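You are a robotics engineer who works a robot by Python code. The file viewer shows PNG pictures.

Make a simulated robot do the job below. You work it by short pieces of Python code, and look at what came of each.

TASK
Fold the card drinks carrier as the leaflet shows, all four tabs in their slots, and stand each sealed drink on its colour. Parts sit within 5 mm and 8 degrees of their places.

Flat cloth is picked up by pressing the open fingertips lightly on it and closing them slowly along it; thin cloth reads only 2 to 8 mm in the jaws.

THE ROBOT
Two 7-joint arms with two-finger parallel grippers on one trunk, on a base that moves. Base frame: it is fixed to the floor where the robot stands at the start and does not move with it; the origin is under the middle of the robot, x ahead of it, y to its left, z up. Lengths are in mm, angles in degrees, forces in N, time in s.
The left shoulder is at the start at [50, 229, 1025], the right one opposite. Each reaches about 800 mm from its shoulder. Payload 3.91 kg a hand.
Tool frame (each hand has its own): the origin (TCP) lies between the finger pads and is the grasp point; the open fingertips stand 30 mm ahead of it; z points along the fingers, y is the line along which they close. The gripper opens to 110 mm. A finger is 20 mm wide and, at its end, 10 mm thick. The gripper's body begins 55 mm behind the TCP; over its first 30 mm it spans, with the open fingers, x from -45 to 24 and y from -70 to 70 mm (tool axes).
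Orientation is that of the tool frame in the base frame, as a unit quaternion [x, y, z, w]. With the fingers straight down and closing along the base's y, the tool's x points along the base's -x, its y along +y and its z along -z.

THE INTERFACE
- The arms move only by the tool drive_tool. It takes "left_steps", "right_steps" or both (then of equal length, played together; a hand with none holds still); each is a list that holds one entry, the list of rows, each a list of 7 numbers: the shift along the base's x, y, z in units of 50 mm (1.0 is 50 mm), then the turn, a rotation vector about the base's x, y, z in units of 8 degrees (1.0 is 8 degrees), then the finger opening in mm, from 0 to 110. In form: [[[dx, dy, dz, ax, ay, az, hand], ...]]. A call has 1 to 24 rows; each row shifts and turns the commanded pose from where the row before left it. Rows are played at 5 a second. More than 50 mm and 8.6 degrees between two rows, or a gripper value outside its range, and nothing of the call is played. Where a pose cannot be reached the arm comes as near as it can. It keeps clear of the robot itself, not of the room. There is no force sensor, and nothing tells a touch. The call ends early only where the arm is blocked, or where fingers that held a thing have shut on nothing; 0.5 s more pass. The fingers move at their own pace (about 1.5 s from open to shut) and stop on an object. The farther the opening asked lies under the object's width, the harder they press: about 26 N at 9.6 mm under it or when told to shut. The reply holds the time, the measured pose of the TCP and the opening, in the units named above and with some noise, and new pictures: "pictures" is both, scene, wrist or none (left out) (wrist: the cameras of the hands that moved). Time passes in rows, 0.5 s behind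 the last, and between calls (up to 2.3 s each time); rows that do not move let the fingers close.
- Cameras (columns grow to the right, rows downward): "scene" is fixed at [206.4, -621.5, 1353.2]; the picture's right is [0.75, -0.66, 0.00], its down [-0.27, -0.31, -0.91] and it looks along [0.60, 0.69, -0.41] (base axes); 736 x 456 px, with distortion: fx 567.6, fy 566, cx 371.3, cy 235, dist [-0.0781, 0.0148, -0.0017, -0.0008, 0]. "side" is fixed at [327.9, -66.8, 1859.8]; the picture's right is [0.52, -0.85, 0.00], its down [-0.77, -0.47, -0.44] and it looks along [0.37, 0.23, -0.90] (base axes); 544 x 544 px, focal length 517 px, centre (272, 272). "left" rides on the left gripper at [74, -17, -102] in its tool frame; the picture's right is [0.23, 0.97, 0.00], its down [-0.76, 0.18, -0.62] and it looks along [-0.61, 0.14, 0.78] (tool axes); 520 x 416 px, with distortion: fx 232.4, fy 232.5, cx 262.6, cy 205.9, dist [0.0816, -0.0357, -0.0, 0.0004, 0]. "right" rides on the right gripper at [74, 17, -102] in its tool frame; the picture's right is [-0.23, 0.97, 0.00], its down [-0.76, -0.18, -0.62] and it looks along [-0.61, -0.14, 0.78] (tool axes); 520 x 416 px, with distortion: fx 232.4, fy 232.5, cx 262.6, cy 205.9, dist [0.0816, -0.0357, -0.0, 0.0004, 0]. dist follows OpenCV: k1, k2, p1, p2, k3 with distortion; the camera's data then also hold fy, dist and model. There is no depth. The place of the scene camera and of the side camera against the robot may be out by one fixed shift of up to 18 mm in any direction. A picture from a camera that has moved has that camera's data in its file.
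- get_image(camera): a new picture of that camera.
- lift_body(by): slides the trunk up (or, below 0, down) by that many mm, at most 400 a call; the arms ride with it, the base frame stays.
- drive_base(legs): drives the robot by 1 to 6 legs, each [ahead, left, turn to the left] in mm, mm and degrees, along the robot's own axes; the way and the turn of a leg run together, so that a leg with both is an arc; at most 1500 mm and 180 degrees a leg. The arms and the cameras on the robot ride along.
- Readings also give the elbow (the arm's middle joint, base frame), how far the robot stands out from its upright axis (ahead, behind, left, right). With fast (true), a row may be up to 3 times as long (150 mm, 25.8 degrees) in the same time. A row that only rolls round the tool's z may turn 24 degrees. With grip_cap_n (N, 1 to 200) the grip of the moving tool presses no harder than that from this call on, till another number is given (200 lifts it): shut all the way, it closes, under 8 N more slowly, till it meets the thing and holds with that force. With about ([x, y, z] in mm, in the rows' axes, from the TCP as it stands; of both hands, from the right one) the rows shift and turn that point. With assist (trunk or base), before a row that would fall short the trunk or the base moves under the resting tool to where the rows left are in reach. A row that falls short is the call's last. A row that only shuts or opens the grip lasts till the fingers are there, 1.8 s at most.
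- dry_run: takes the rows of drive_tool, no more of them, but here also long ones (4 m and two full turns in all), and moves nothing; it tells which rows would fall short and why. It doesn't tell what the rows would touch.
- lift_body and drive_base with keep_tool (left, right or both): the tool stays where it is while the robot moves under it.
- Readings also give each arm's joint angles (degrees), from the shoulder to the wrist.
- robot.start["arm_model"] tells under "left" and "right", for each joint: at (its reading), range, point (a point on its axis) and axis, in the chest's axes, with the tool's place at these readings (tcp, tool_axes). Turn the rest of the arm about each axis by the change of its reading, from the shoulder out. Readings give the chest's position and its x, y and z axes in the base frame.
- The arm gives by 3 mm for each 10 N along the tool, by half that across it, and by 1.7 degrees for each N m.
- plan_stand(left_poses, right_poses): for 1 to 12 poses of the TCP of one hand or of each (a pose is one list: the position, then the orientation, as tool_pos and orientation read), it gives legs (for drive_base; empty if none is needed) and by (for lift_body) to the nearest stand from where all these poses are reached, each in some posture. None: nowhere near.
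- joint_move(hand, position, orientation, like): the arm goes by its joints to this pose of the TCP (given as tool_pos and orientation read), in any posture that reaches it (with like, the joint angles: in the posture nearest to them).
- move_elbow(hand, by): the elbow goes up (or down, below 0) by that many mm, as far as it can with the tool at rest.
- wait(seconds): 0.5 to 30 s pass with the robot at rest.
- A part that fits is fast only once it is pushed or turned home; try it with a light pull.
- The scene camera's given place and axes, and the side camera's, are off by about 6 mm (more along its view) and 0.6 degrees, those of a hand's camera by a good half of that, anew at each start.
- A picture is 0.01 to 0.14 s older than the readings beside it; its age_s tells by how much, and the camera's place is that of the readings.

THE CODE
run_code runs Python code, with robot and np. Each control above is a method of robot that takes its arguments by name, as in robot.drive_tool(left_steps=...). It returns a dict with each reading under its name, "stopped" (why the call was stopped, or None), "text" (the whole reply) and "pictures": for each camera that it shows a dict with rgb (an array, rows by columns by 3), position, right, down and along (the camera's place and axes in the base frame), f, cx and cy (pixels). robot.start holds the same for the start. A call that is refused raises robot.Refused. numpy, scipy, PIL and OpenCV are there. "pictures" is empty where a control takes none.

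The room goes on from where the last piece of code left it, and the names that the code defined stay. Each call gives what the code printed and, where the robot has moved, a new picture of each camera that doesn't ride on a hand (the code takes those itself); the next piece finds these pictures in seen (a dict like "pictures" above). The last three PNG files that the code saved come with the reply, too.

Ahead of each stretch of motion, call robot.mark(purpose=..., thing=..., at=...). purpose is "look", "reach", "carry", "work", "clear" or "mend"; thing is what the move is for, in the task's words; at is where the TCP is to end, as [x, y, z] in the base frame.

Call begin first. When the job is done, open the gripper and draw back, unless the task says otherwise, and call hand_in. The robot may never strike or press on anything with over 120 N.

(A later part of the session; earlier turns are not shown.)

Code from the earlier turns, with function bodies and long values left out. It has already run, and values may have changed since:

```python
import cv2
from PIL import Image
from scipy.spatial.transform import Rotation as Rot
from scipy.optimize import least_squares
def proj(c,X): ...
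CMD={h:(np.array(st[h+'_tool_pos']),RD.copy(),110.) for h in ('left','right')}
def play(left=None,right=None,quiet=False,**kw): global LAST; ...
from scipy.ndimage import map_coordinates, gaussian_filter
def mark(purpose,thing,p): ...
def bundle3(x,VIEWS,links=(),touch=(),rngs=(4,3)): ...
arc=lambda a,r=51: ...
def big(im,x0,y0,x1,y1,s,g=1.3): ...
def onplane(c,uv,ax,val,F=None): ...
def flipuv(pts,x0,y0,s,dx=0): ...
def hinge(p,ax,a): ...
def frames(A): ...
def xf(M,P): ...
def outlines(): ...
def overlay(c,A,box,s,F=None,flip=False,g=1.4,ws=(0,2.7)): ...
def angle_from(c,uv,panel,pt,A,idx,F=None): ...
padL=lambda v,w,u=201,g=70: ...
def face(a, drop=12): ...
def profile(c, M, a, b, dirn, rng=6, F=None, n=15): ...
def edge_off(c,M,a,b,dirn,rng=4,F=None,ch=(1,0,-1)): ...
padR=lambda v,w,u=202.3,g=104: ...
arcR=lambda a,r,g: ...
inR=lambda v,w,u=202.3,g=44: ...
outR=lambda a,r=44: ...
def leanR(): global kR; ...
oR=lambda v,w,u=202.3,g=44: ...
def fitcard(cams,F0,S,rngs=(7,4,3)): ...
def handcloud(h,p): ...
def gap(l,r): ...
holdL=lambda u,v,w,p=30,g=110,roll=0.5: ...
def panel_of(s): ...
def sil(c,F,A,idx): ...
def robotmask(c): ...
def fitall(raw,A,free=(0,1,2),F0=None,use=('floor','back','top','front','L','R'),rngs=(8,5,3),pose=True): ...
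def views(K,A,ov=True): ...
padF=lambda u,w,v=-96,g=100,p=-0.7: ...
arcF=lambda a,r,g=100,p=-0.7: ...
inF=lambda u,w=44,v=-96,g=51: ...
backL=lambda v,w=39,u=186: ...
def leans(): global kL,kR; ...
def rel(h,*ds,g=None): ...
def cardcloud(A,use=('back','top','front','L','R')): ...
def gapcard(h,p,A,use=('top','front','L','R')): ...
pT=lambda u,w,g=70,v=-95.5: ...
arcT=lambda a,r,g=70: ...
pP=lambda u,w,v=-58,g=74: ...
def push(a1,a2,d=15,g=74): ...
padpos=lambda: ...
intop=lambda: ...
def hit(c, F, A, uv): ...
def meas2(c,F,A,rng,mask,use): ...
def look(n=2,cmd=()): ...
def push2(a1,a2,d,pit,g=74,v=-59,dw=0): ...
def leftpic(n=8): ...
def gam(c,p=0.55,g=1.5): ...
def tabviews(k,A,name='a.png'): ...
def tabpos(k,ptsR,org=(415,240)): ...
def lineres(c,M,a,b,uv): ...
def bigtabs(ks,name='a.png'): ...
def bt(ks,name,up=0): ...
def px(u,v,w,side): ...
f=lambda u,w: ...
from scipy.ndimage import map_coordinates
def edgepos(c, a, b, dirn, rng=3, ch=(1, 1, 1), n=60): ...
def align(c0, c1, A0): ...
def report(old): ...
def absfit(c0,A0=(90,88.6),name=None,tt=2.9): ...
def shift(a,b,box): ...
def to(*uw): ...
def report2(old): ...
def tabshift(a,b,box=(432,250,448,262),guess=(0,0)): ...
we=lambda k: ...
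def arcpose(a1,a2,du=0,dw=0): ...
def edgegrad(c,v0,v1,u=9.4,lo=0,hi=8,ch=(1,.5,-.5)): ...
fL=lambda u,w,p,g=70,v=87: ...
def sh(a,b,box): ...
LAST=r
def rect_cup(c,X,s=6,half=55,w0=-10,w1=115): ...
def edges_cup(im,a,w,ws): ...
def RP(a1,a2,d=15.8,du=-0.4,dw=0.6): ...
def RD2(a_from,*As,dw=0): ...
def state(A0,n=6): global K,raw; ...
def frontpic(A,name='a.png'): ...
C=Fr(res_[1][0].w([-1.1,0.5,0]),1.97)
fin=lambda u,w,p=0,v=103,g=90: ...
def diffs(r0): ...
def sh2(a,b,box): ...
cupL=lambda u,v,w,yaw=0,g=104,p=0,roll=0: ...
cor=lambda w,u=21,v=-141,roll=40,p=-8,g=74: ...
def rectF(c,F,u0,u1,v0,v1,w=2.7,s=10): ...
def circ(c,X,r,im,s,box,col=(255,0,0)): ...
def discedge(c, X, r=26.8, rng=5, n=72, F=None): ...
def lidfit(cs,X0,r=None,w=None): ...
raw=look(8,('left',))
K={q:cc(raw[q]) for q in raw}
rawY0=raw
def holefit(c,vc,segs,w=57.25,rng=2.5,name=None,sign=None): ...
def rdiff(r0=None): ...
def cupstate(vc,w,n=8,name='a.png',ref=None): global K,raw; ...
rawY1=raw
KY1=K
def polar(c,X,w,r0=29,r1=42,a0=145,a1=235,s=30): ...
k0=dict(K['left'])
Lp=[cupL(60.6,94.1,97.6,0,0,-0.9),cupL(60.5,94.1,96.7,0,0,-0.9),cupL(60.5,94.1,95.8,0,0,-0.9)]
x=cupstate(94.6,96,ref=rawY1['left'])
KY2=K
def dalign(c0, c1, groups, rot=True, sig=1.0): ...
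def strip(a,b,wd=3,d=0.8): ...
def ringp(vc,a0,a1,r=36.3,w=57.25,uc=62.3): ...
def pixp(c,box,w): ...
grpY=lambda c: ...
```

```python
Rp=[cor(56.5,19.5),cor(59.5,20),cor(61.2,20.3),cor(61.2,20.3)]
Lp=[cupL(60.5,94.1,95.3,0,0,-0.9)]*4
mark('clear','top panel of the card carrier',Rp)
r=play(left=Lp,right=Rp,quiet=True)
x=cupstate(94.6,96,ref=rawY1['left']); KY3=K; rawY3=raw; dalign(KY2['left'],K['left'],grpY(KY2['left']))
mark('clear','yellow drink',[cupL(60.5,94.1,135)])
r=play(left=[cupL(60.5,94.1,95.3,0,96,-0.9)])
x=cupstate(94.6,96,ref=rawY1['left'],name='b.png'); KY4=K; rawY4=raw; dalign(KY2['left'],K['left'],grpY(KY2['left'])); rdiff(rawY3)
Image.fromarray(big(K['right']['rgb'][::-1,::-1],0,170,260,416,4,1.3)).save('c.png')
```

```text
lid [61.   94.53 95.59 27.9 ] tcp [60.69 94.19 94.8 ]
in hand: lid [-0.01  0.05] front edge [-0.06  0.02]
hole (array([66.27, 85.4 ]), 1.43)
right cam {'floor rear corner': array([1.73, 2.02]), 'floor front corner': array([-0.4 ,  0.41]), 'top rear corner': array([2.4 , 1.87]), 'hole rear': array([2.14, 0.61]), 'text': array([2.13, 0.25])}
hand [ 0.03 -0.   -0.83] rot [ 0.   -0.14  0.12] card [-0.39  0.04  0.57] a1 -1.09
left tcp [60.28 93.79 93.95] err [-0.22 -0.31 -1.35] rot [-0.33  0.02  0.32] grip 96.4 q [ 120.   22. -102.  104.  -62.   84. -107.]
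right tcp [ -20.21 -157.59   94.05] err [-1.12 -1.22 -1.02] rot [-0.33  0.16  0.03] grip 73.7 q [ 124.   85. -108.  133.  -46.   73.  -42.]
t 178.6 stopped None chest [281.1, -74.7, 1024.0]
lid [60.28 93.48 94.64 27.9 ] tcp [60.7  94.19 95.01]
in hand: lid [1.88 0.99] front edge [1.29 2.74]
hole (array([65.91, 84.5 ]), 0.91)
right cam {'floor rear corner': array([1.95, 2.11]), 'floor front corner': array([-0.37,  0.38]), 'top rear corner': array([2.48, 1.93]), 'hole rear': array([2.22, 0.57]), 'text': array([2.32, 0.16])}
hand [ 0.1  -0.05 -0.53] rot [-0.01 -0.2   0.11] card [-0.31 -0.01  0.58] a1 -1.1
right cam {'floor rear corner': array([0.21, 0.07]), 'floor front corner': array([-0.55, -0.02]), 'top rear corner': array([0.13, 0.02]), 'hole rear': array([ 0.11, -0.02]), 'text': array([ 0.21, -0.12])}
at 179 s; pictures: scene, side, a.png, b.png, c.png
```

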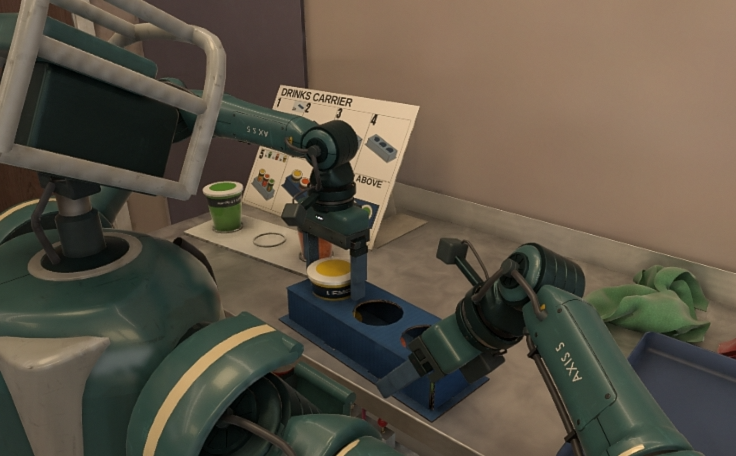

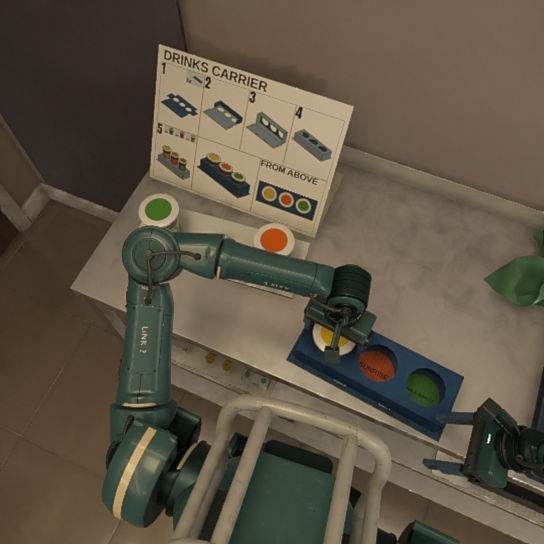

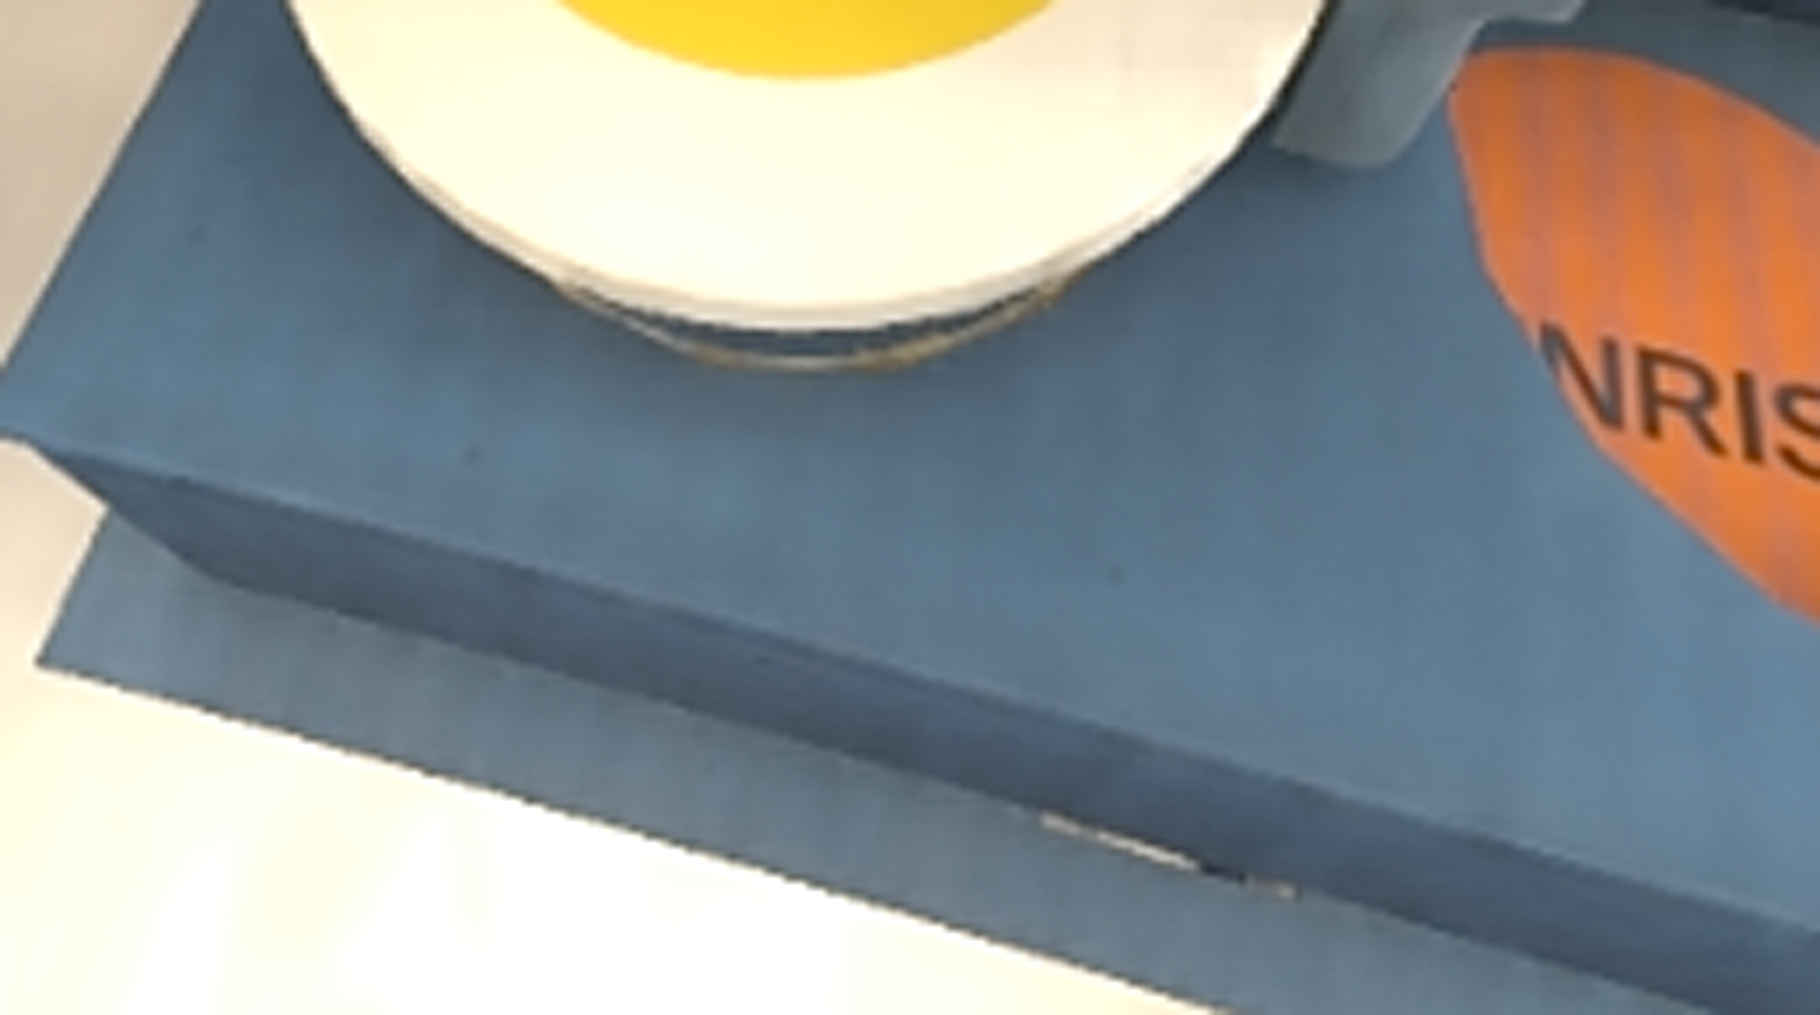

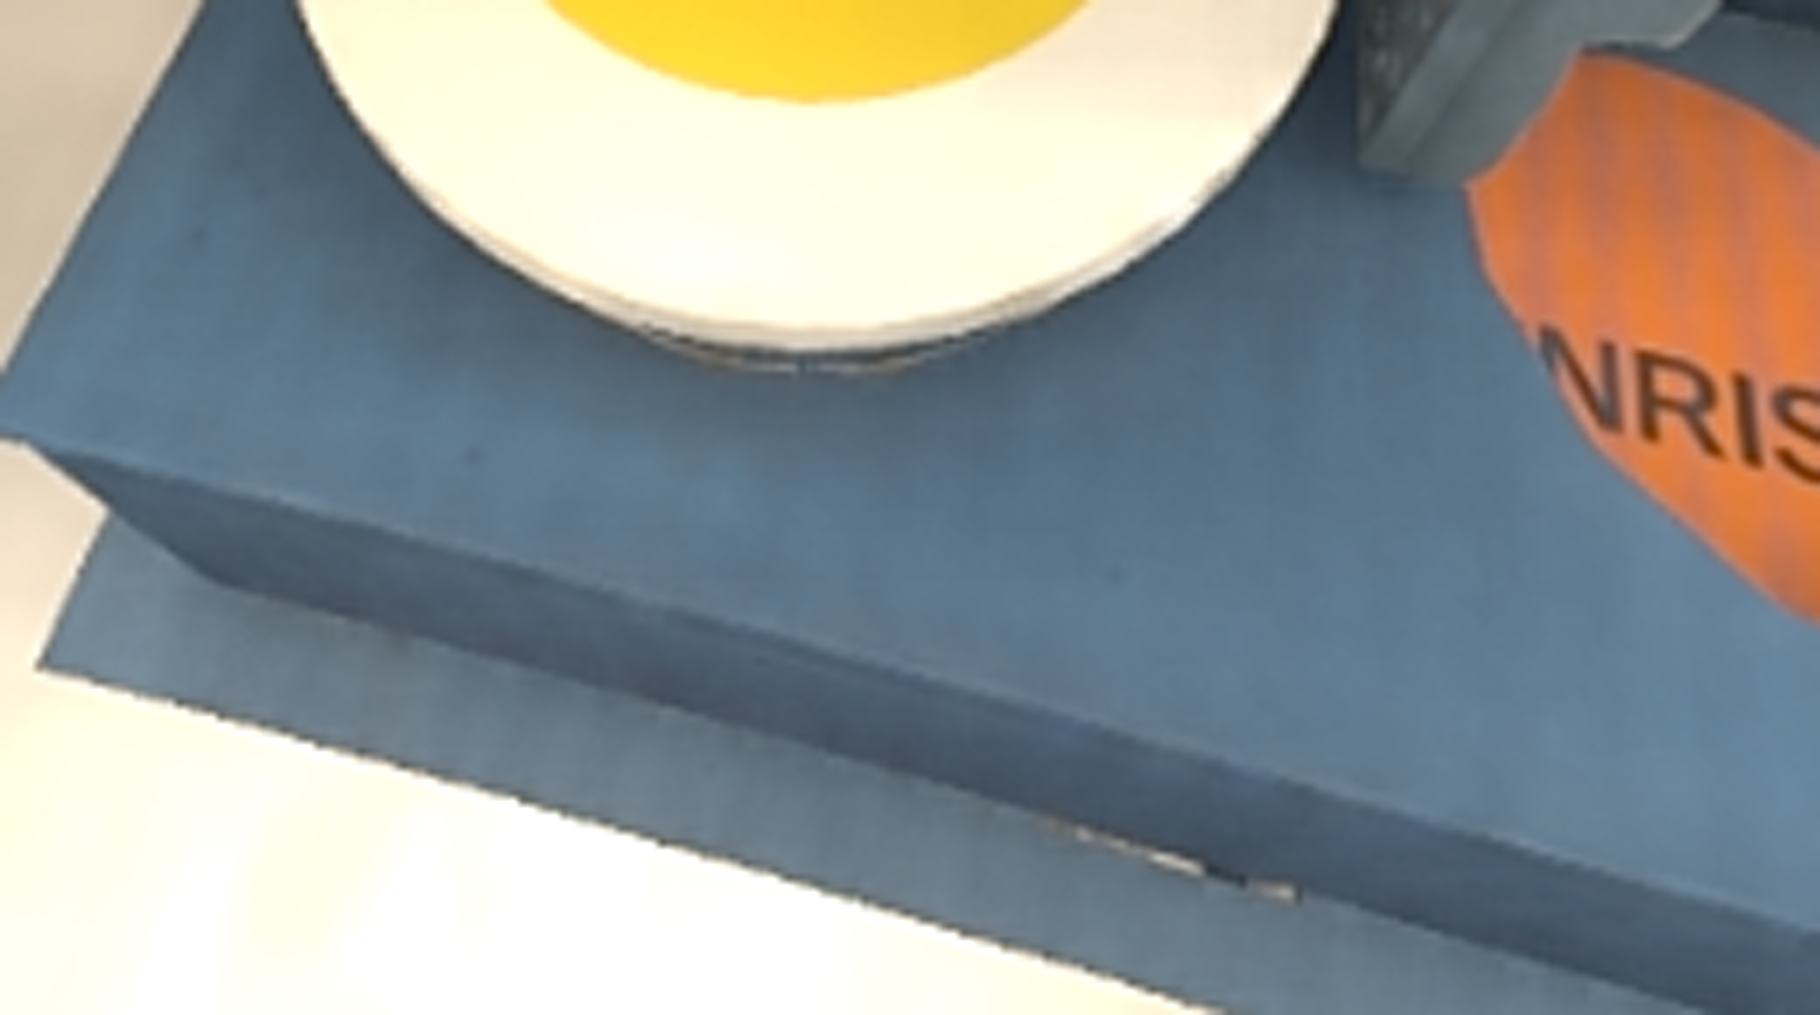

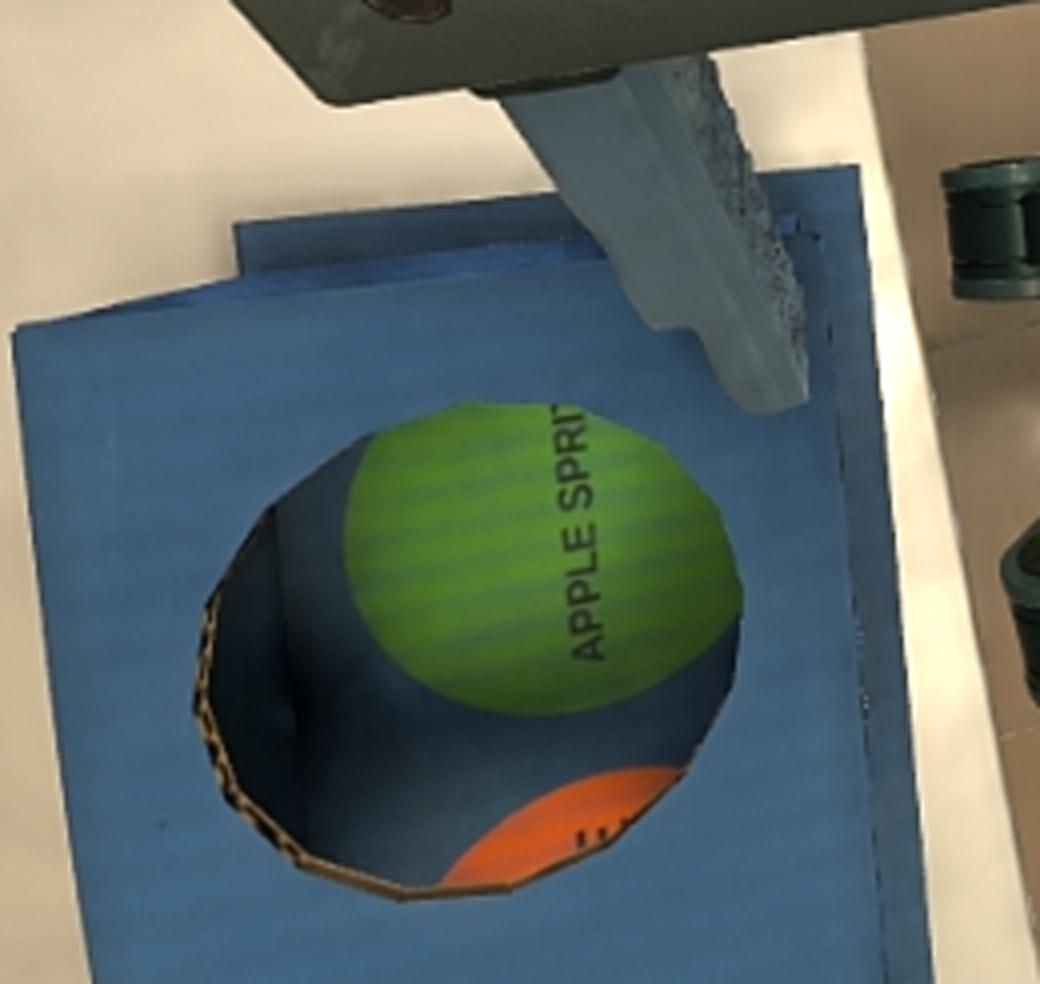

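```python
Rp=[cor(58.5,19.4),cor(56,19.2),cor(53,19.2)]
mark('mend','top panel of the card carrier',Rp)
r=play(right=Rp,quiet=True)
x=cupstate(94.6,95,ref=rawY4['left'],name='a.png'); KY5=K; rawY5=raw; dalign(KY4['left'],K['left'],grpY(KY4['left']),rot=False); dalign(KY1['left'],K['left'],grpY(KY1['left']))
print(holefit(K['left'],0,range(3,10)))
Image.fromarray(np.vstack([polar(KY4['left'],x,58.9),polar(K['left'],x,57.25)])).save('p3.png')
```

```text
lid [60.63 93.4  95.12 27.9 ] tcp [60.43 94.4  95.49]
in hand: lid [ 0.65 -0.16] front edge [ 1.29 -1.25]
hole (array([65.84, 84.49]), 1.21)
right cam {'floor rear corner': array([-0.34,  1.59]), 'floor front corner': array([-0.75,  0.09]), 'top rear corner': array([0.01, 2.24]), 'hole rear': array([1.4 , 1.62]), 'text': array([0.78, 0.8 ])}
hand [-0.08  0.18  0.01] rot [0.03 0.21 0.01] card [-0.   -0.05 -0.07] a1 1.3
hand [-0.01  0.12 -2.15] rot [0.   0.2  0.25] card [-0.31 -0.36  0.84] a1 -0.17
(array([60.57, -1.44]), 0.25)
at 180 s; pictures: scene, side, a.png, p3.png
```

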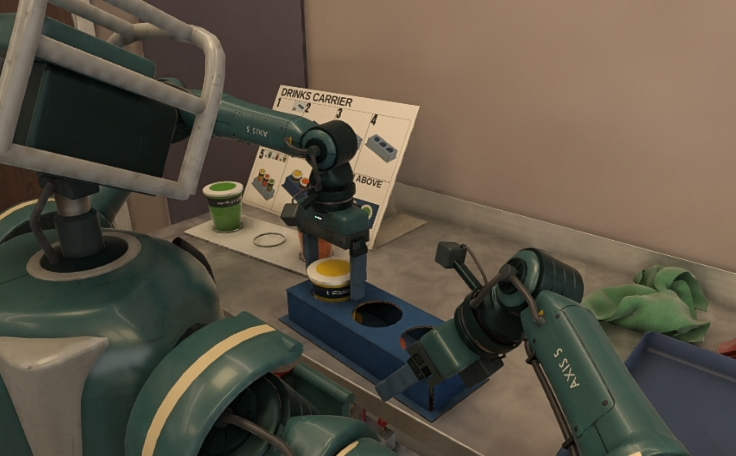

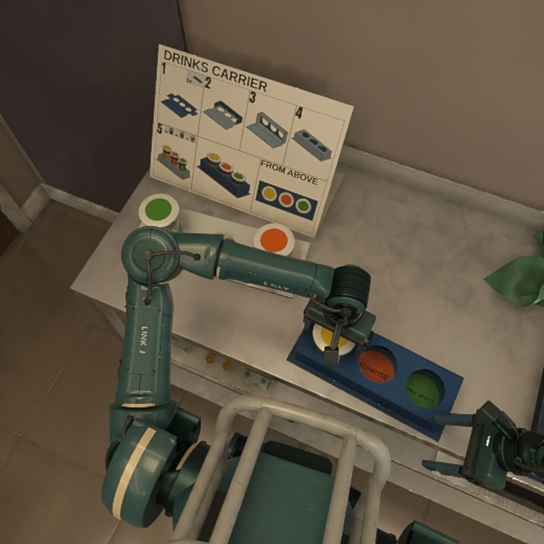

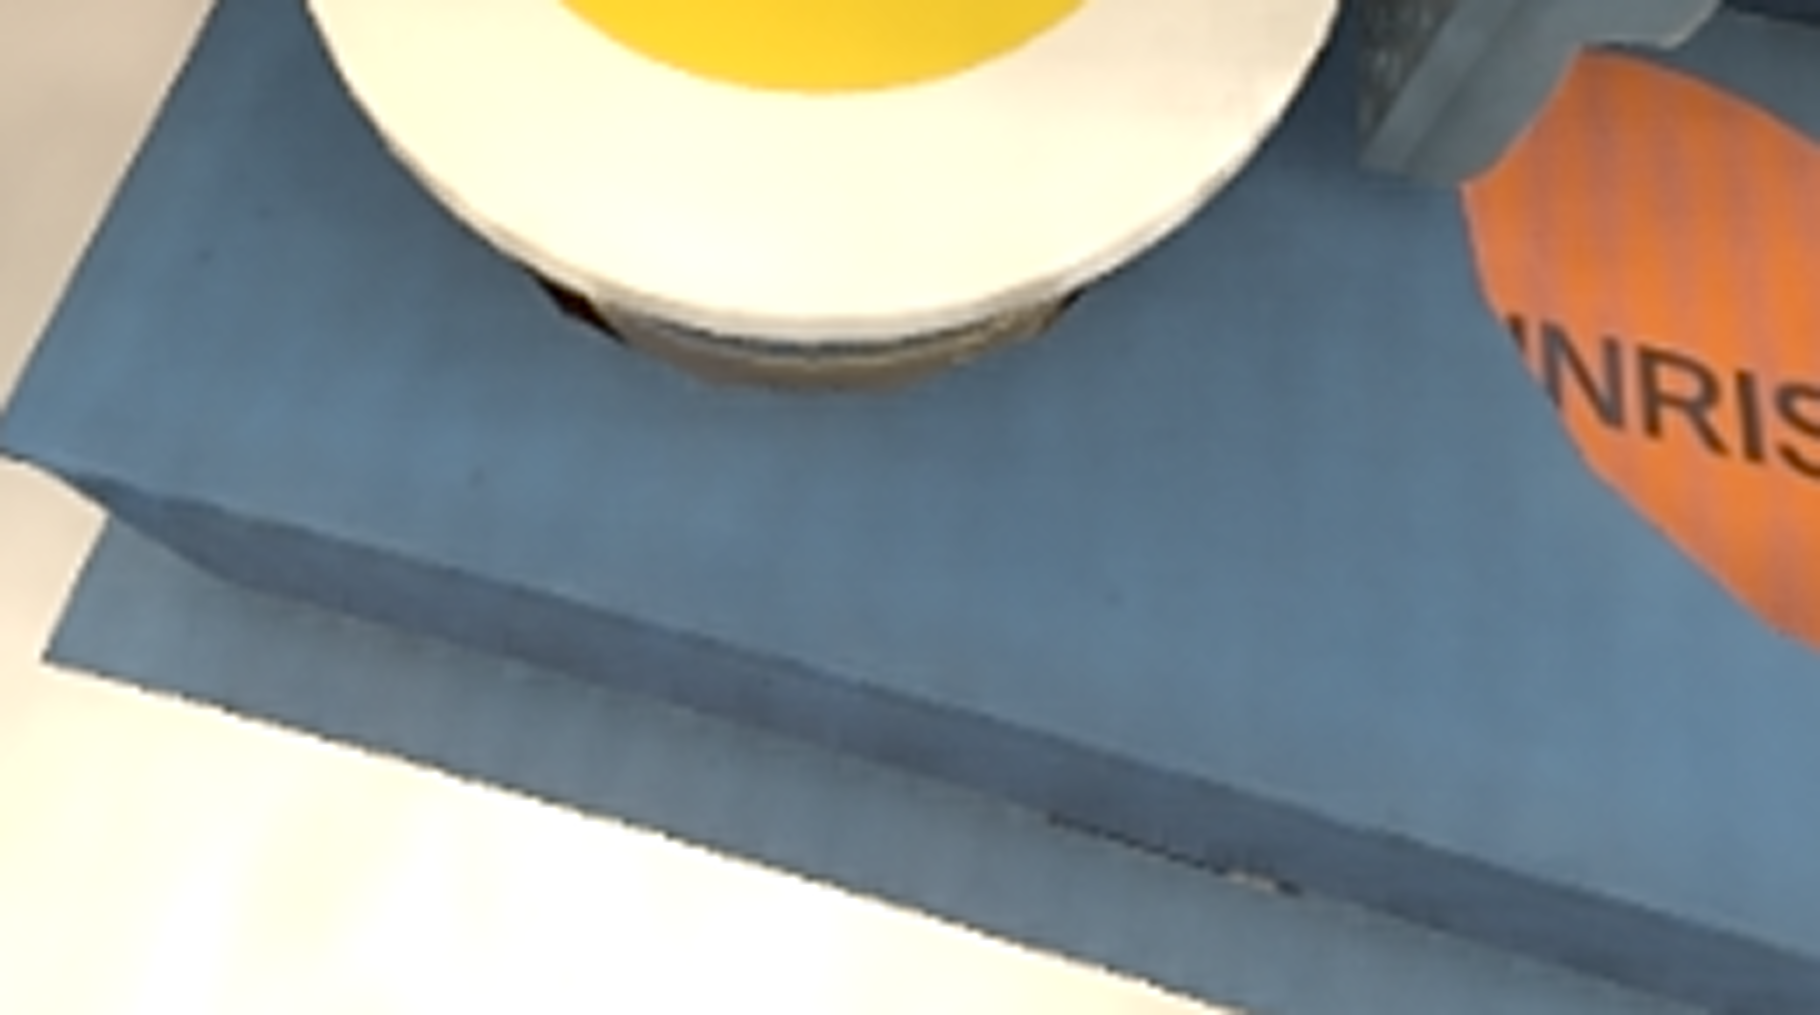

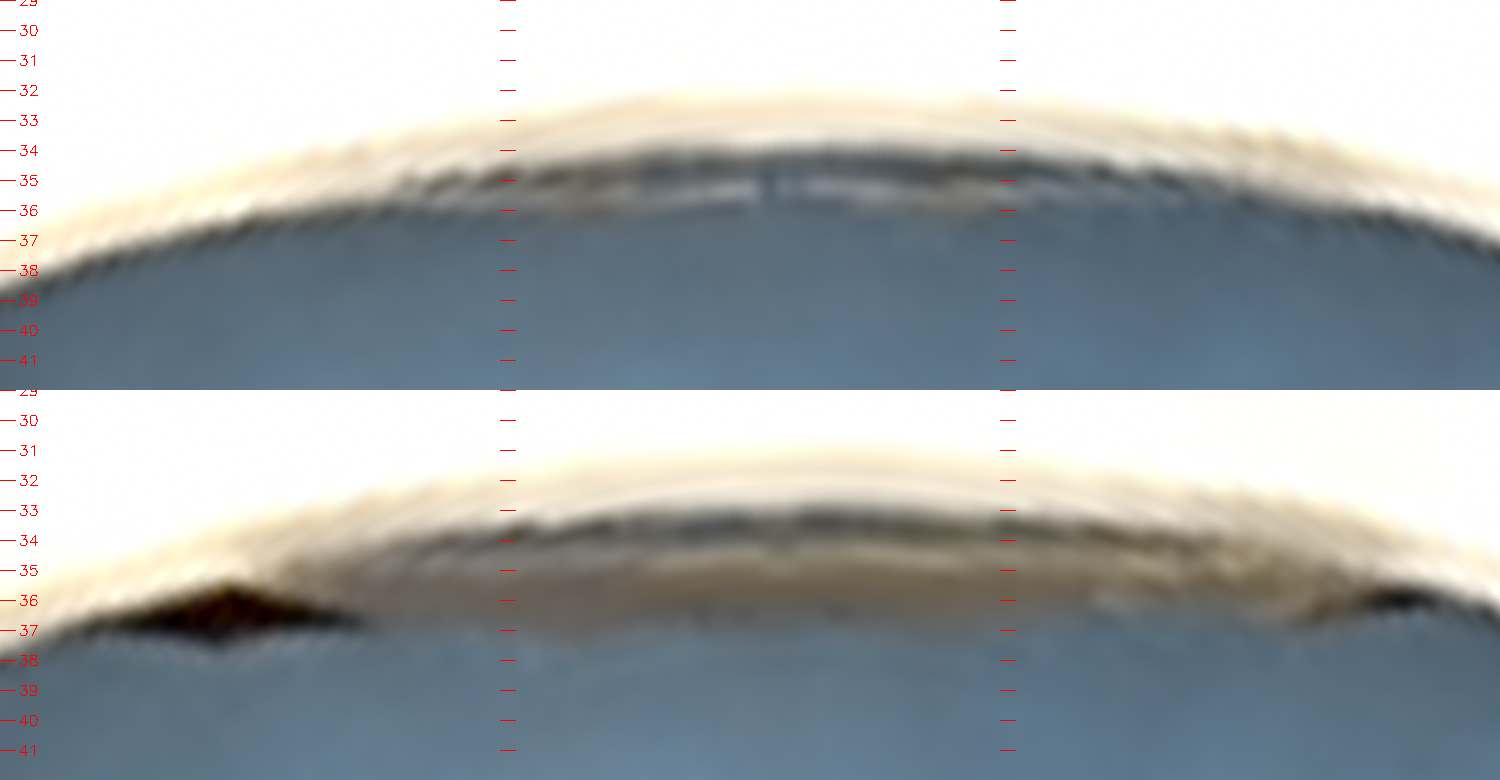

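```python
mark('mend','yellow drink',[cupL(59.3,93.7,94.8)])
r=play(left=[cupL(60.5,93.7,95.3,0,0,-0.9),cupL(60.5,93.7,95.3,0,0,-0.9)],quiet=True)
for i in range(3):
    if LAST['left_grip_width']>83.5: r=play(left=[CMD['left']],quiet=True)
print(LAST['left_grip_width'])
Lp=[cupL(60.5,93.7,98.3,0,0,-1.0),cupL(59.8,93.7,98.5,0,0,-1.6),cupL(59.3,93.7,98.2,0,0,-1.9),cupL(59.25,93.7,96.5,0,0,-1.9),cupL(59.25,93.7,94.7,0,0,-1.9)]
r=play(left=Lp)
x=cupstate(94.6,95,ref=rawY5['left'],name='a.png'); KY6=K; rawY6=raw; dalign(KY5['left'],K['left'],grpY(KY5['left']))
print(holefit(K['left'],0,range(3,10)))
Image.fromarray(np.vstack([polar(KY5['left'],(60.63,93.4),57.25),polar(K['left'],(x[0]-.66,x[1]),57.25)])).save('p4.png')
```

```text
82.2
left tcp [57.68 93.98 96.15] err [-1.57  0.28  1.45] rot [ 0.03 -0.41  0.32] grip 82.2 q [ 120.   22. -102.  104.  -62.   84. -107.]
right tcp [ -22.65 -158.51   89.85] err [-2.45 -2.14  2.98] rot [ 0.18 -0.67 -0.04] grip 73.2 q [ 123.   86. -108.  134.  -47.   72.  -43.]
t 182.6 stopped None chest [281.0, -73.5, 1025.4]
lid [59.09 93.97 94.69 27.9 ] tcp [58.27 93.74 95.24]
in hand: lid [-1.72 -0.66] front edge [-2.28 -1.87]
hole (array([71.63, 94.6 ]), 0.28)
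right cam {'floor rear corner': array([0.25, 1.42]), 'floor front corner': array([-0.58, -0.04]), 'top rear corner': array([0.57, 2.11]), 'hole rear': array([1.71, 1.22]), 'text': array([1.12, 0.55])}
hand [-1.15  0.01  0.16] rot [0.11 1.01 0.03] card [ 0.36  0.86 -0.  ] a1 -0.29
(array([60.29, -0.79]), 0.2)
at 183 s; pictures: scene, side, a.png, p4.png
```

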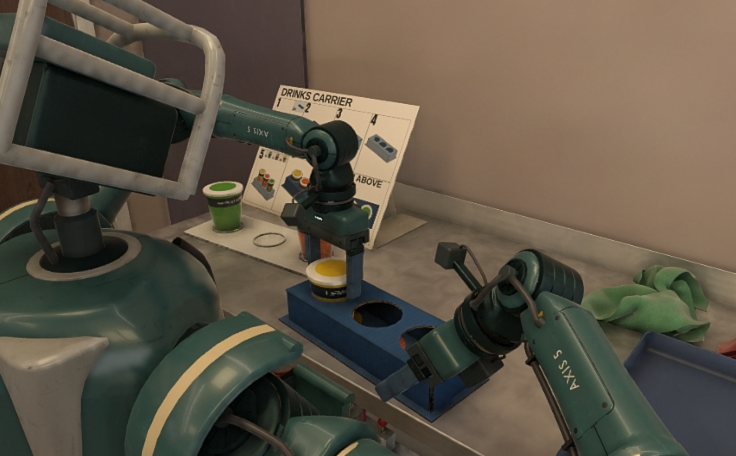

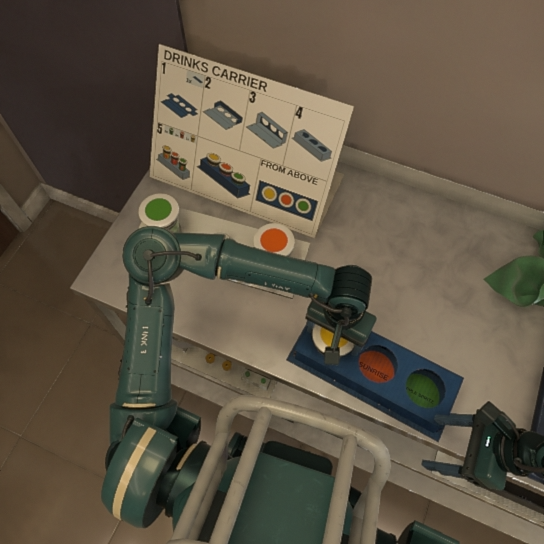

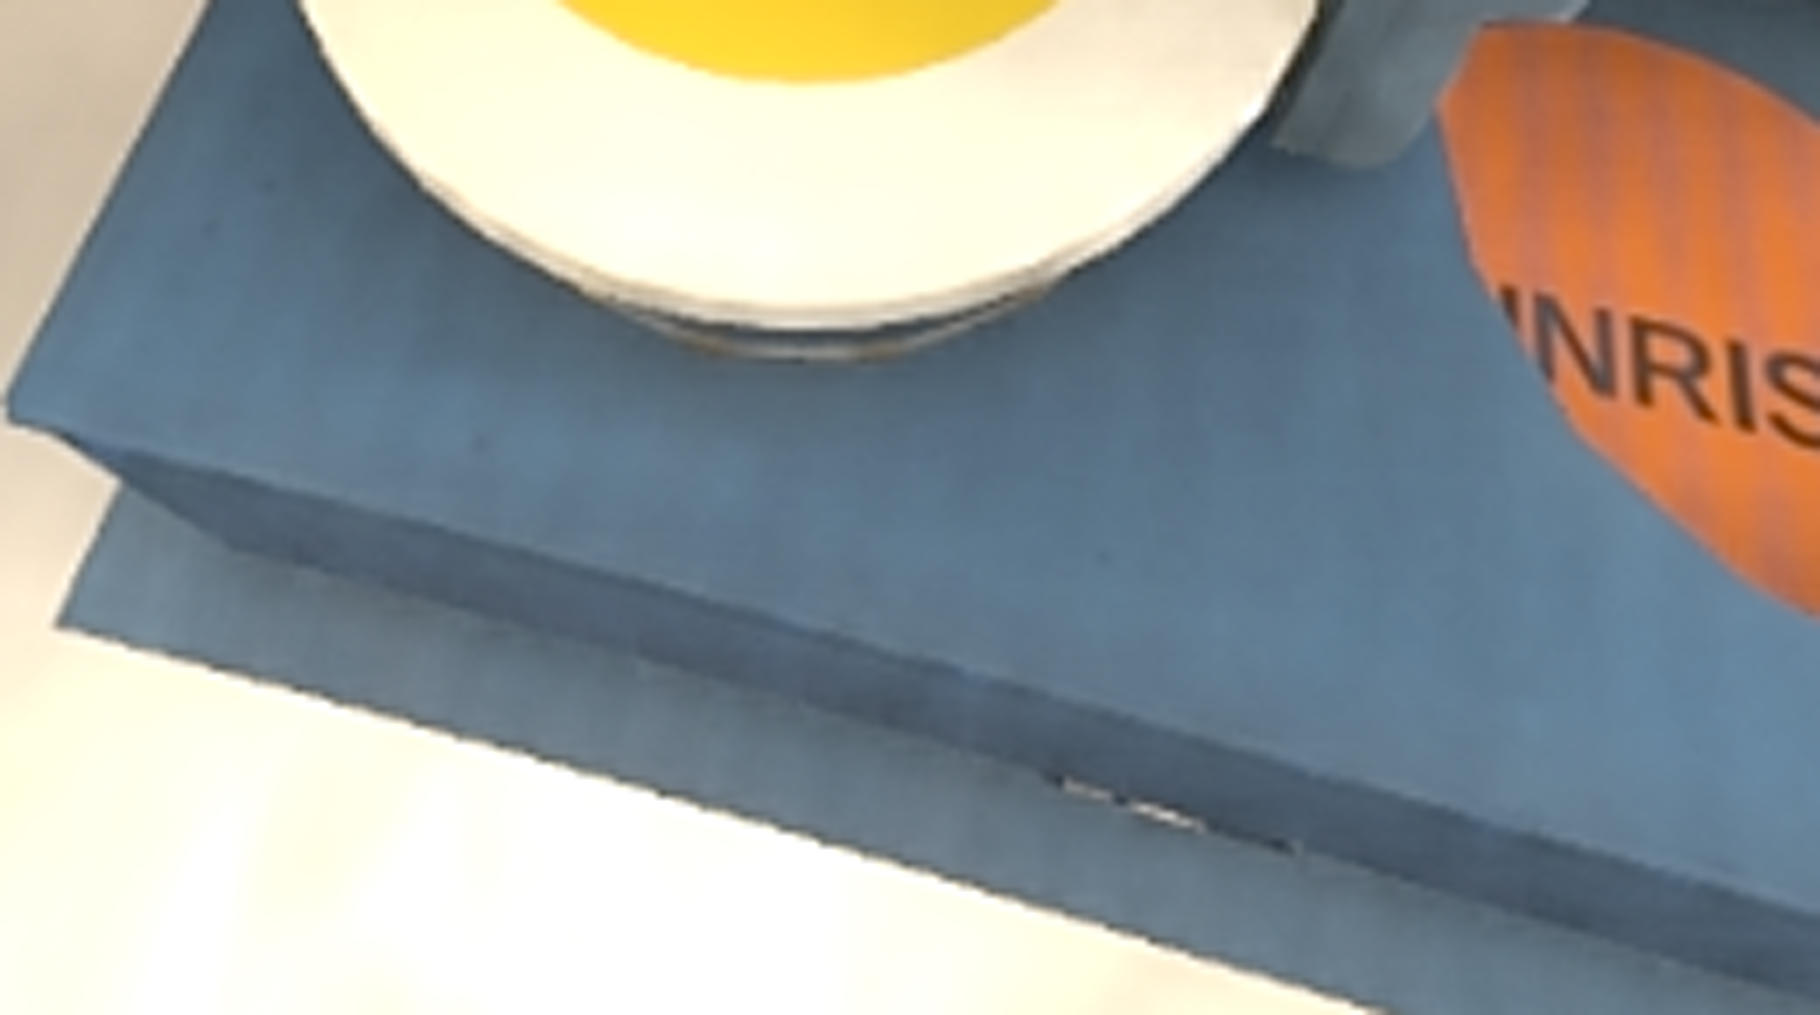

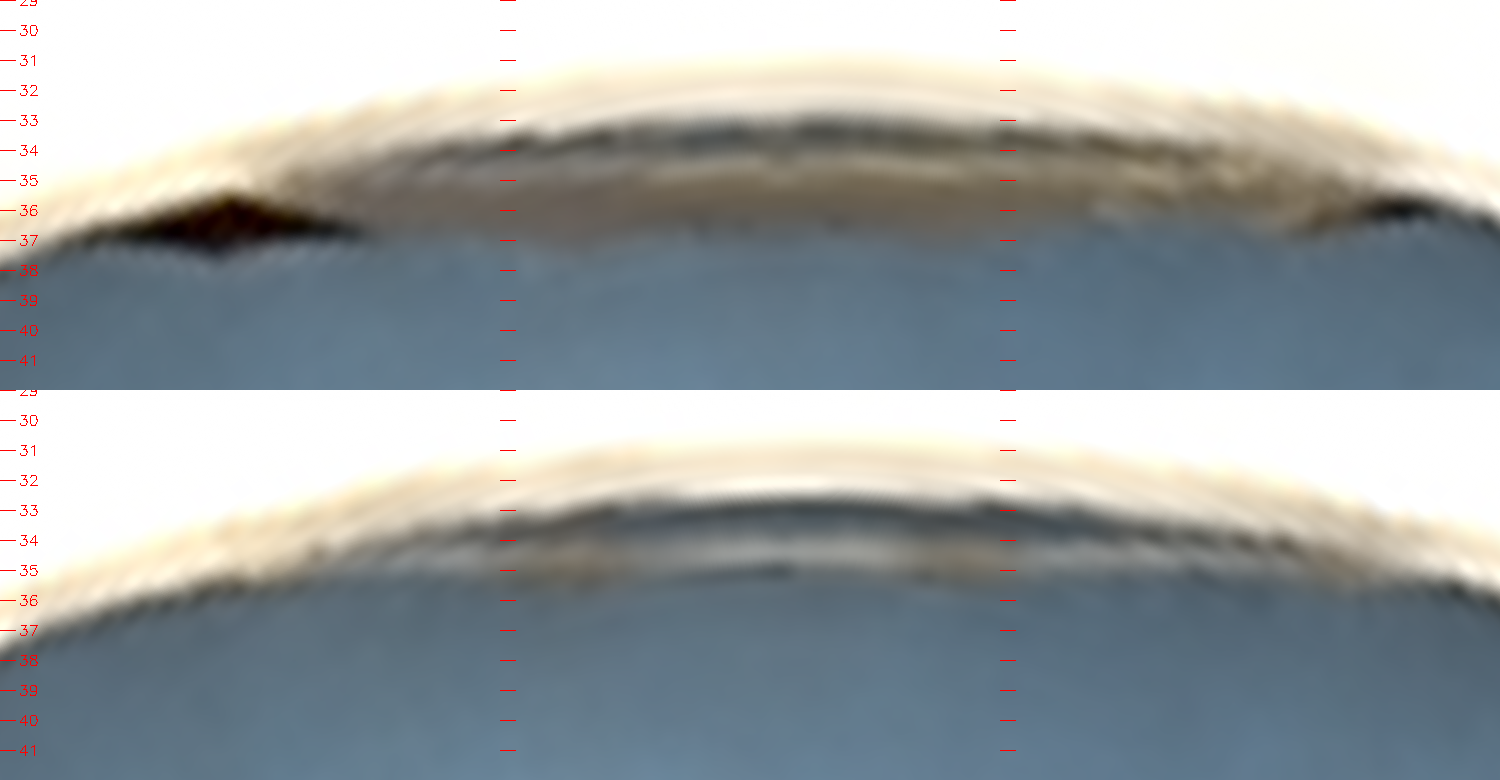

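```python
mark('clear','yellow drink',[cupL(59.25,93.7,135)])
r=play(left=[cupL(59.25,93.7,94.7,0,98,-1.9)])
x=cupstate(94.6,95,ref=rawY6['left'],name='a.png'); KY7=K; rawY7=raw; dalign(KY6['left'],K['left'],grpY(KY6['left']))
print(holefit(K['left'],0,range(3,10)))
Image.fromarray(np.vstack([polar(KY6['left'],(58.43,93.97),57.25),polar(K['left'],(58.43,93.97),57.25)])).save('p5.png')
```

```text
left tcp [58.94 92.73 94.95] err [-0.31 -0.97  0.25] rot [-0.42 -0.17  0.33] grip 98.1 q [ 120.   22. -102.  104.  -62.   84. -107.]
right tcp [ -22.65 -158.51   89.85] err [-2.45 -2.14  2.98] rot [ 0.18 -0.67 -0.04] grip 73.2 q [ 123.   86. -108.  134.  -47.   72.  -43.]
t 183.4 stopped None chest [281.2, -73.5, 1025.3]
lid [59.2  94.05 95.78 27.9 ] tcp [59.19 93.39 94.56]
in hand: lid [-1.36 -0.3 ] front edge [-1.67  0.6 ]
hole (array([71.63, 94.6 ]), 0.28)
right cam {'floor rear corner': array([0.21, 1.42]), 'floor front corner': array([-0.56, -0.11]), 'top rear corner': array([0.6, 2.1]), 'hole rear': array([1.78, 1.3 ]), 'text': array([1.13, 0.54])}
hand [ 0.11 -0.03 -1.45] rot [-0.44  0.13 -0.03] card [-0.08  0.19 -0.04] a1 0.01
(array([61.17, -1.22]), 0.13)
at 183 s; pictures: scene, side, a.png, p5.png
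```

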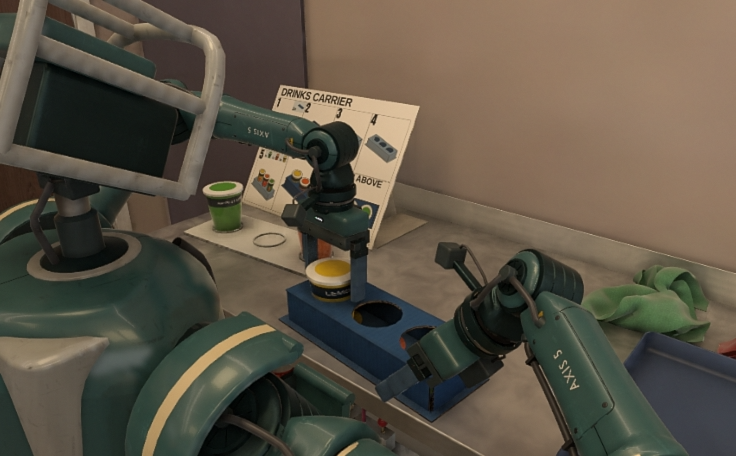

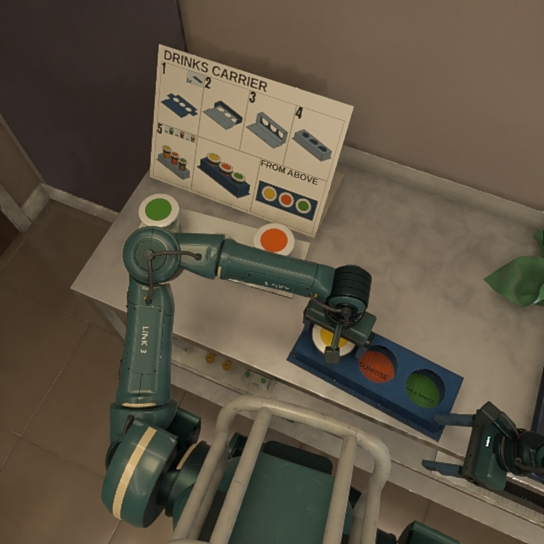

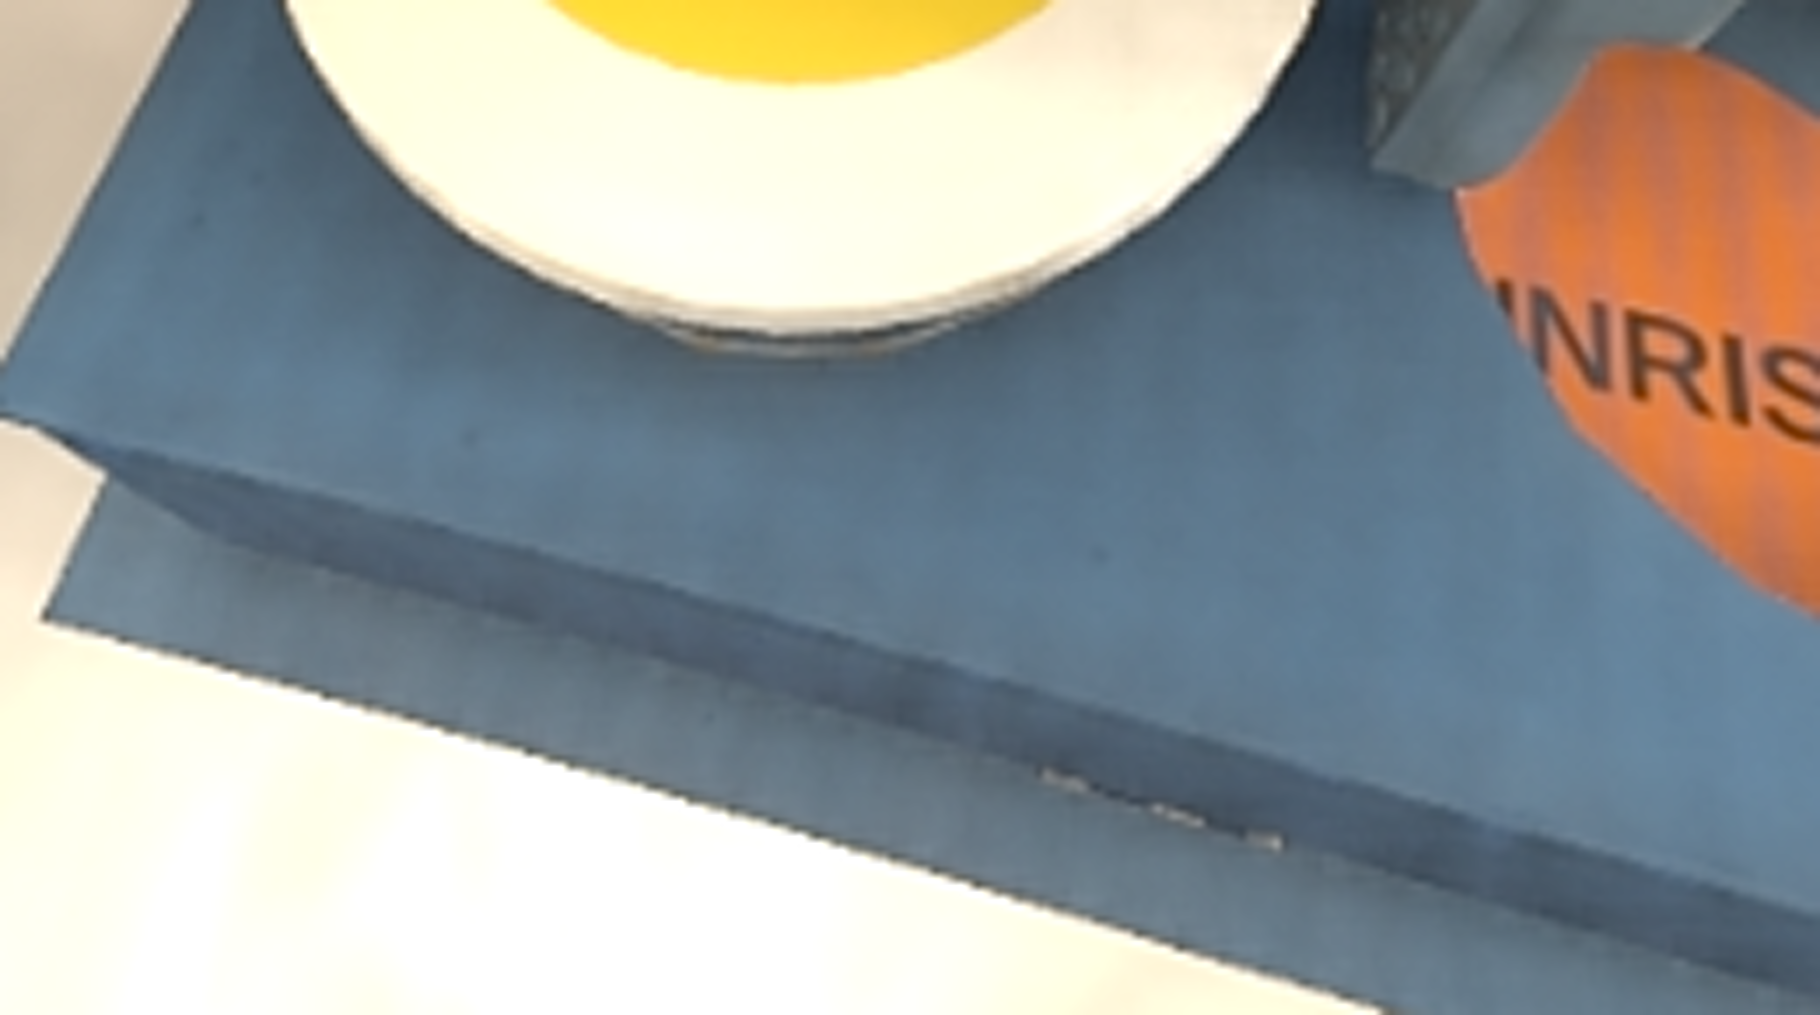

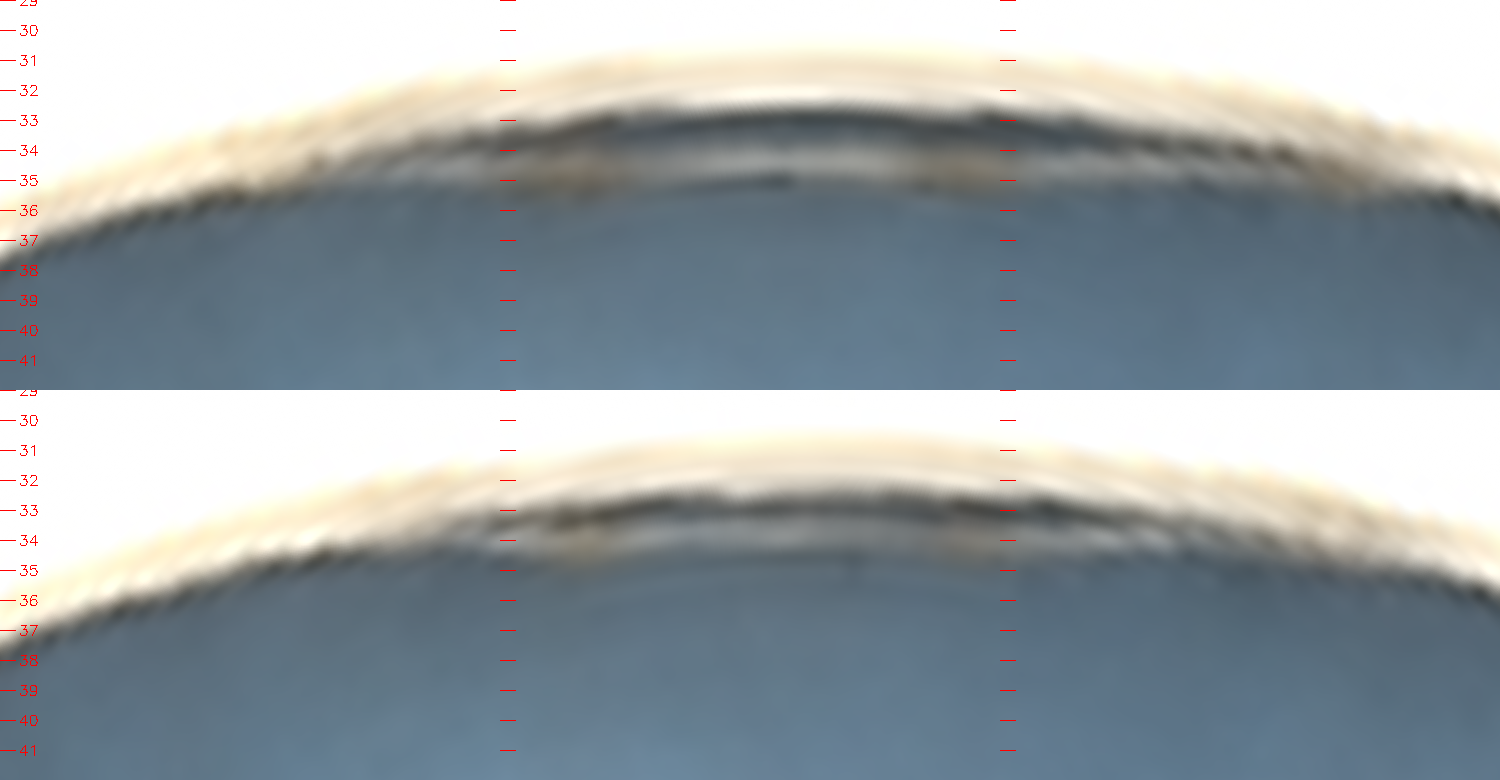

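```python
Rp=[cor(56.5,19.2),cor(59.5,19.2),cor(61.2,19.2)]
mark('clear','top panel of the card carrier',Rp)
r=play(right=Rp,quiet=True)
x=cupstate(94.6,95,ref=rawY7['left'],name='a.png'); KY8=K; rawY8=raw; dalign(KY7['left'],K['left'],grpY(KY7['left']),rot=False)
Image.fromarray(big(K['right']['rgb'][::-1,::-1],0,170,260,416,4,1.3)).save('c.png')
```

```text
lid [58.18 94.18 95.68 27.9 ] tcp [58.76 93.24 94.44]
in hand: lid [-0.63  0.27] front edge [-0.98  1.23]
hole (array([71.63, 94.6 ]), 0.28)
right cam {'floor rear corner': array([0.54, 1.29]), 'floor front corner': array([-1.33, -0.04]), 'top rear corner': array([3.5 , 0.57]), 'hole rear': array([ 3.61, -1.32]), 'text': array([ 0.92, -0.35])}
hand [ 0.24  0.   -0.14] rot [ 0.01 -0.07 -0.  ] card [-0.14  0.18 -0.  ] a1 0.09
at 184 s; pictures: scene, side, a.png, c.png
```

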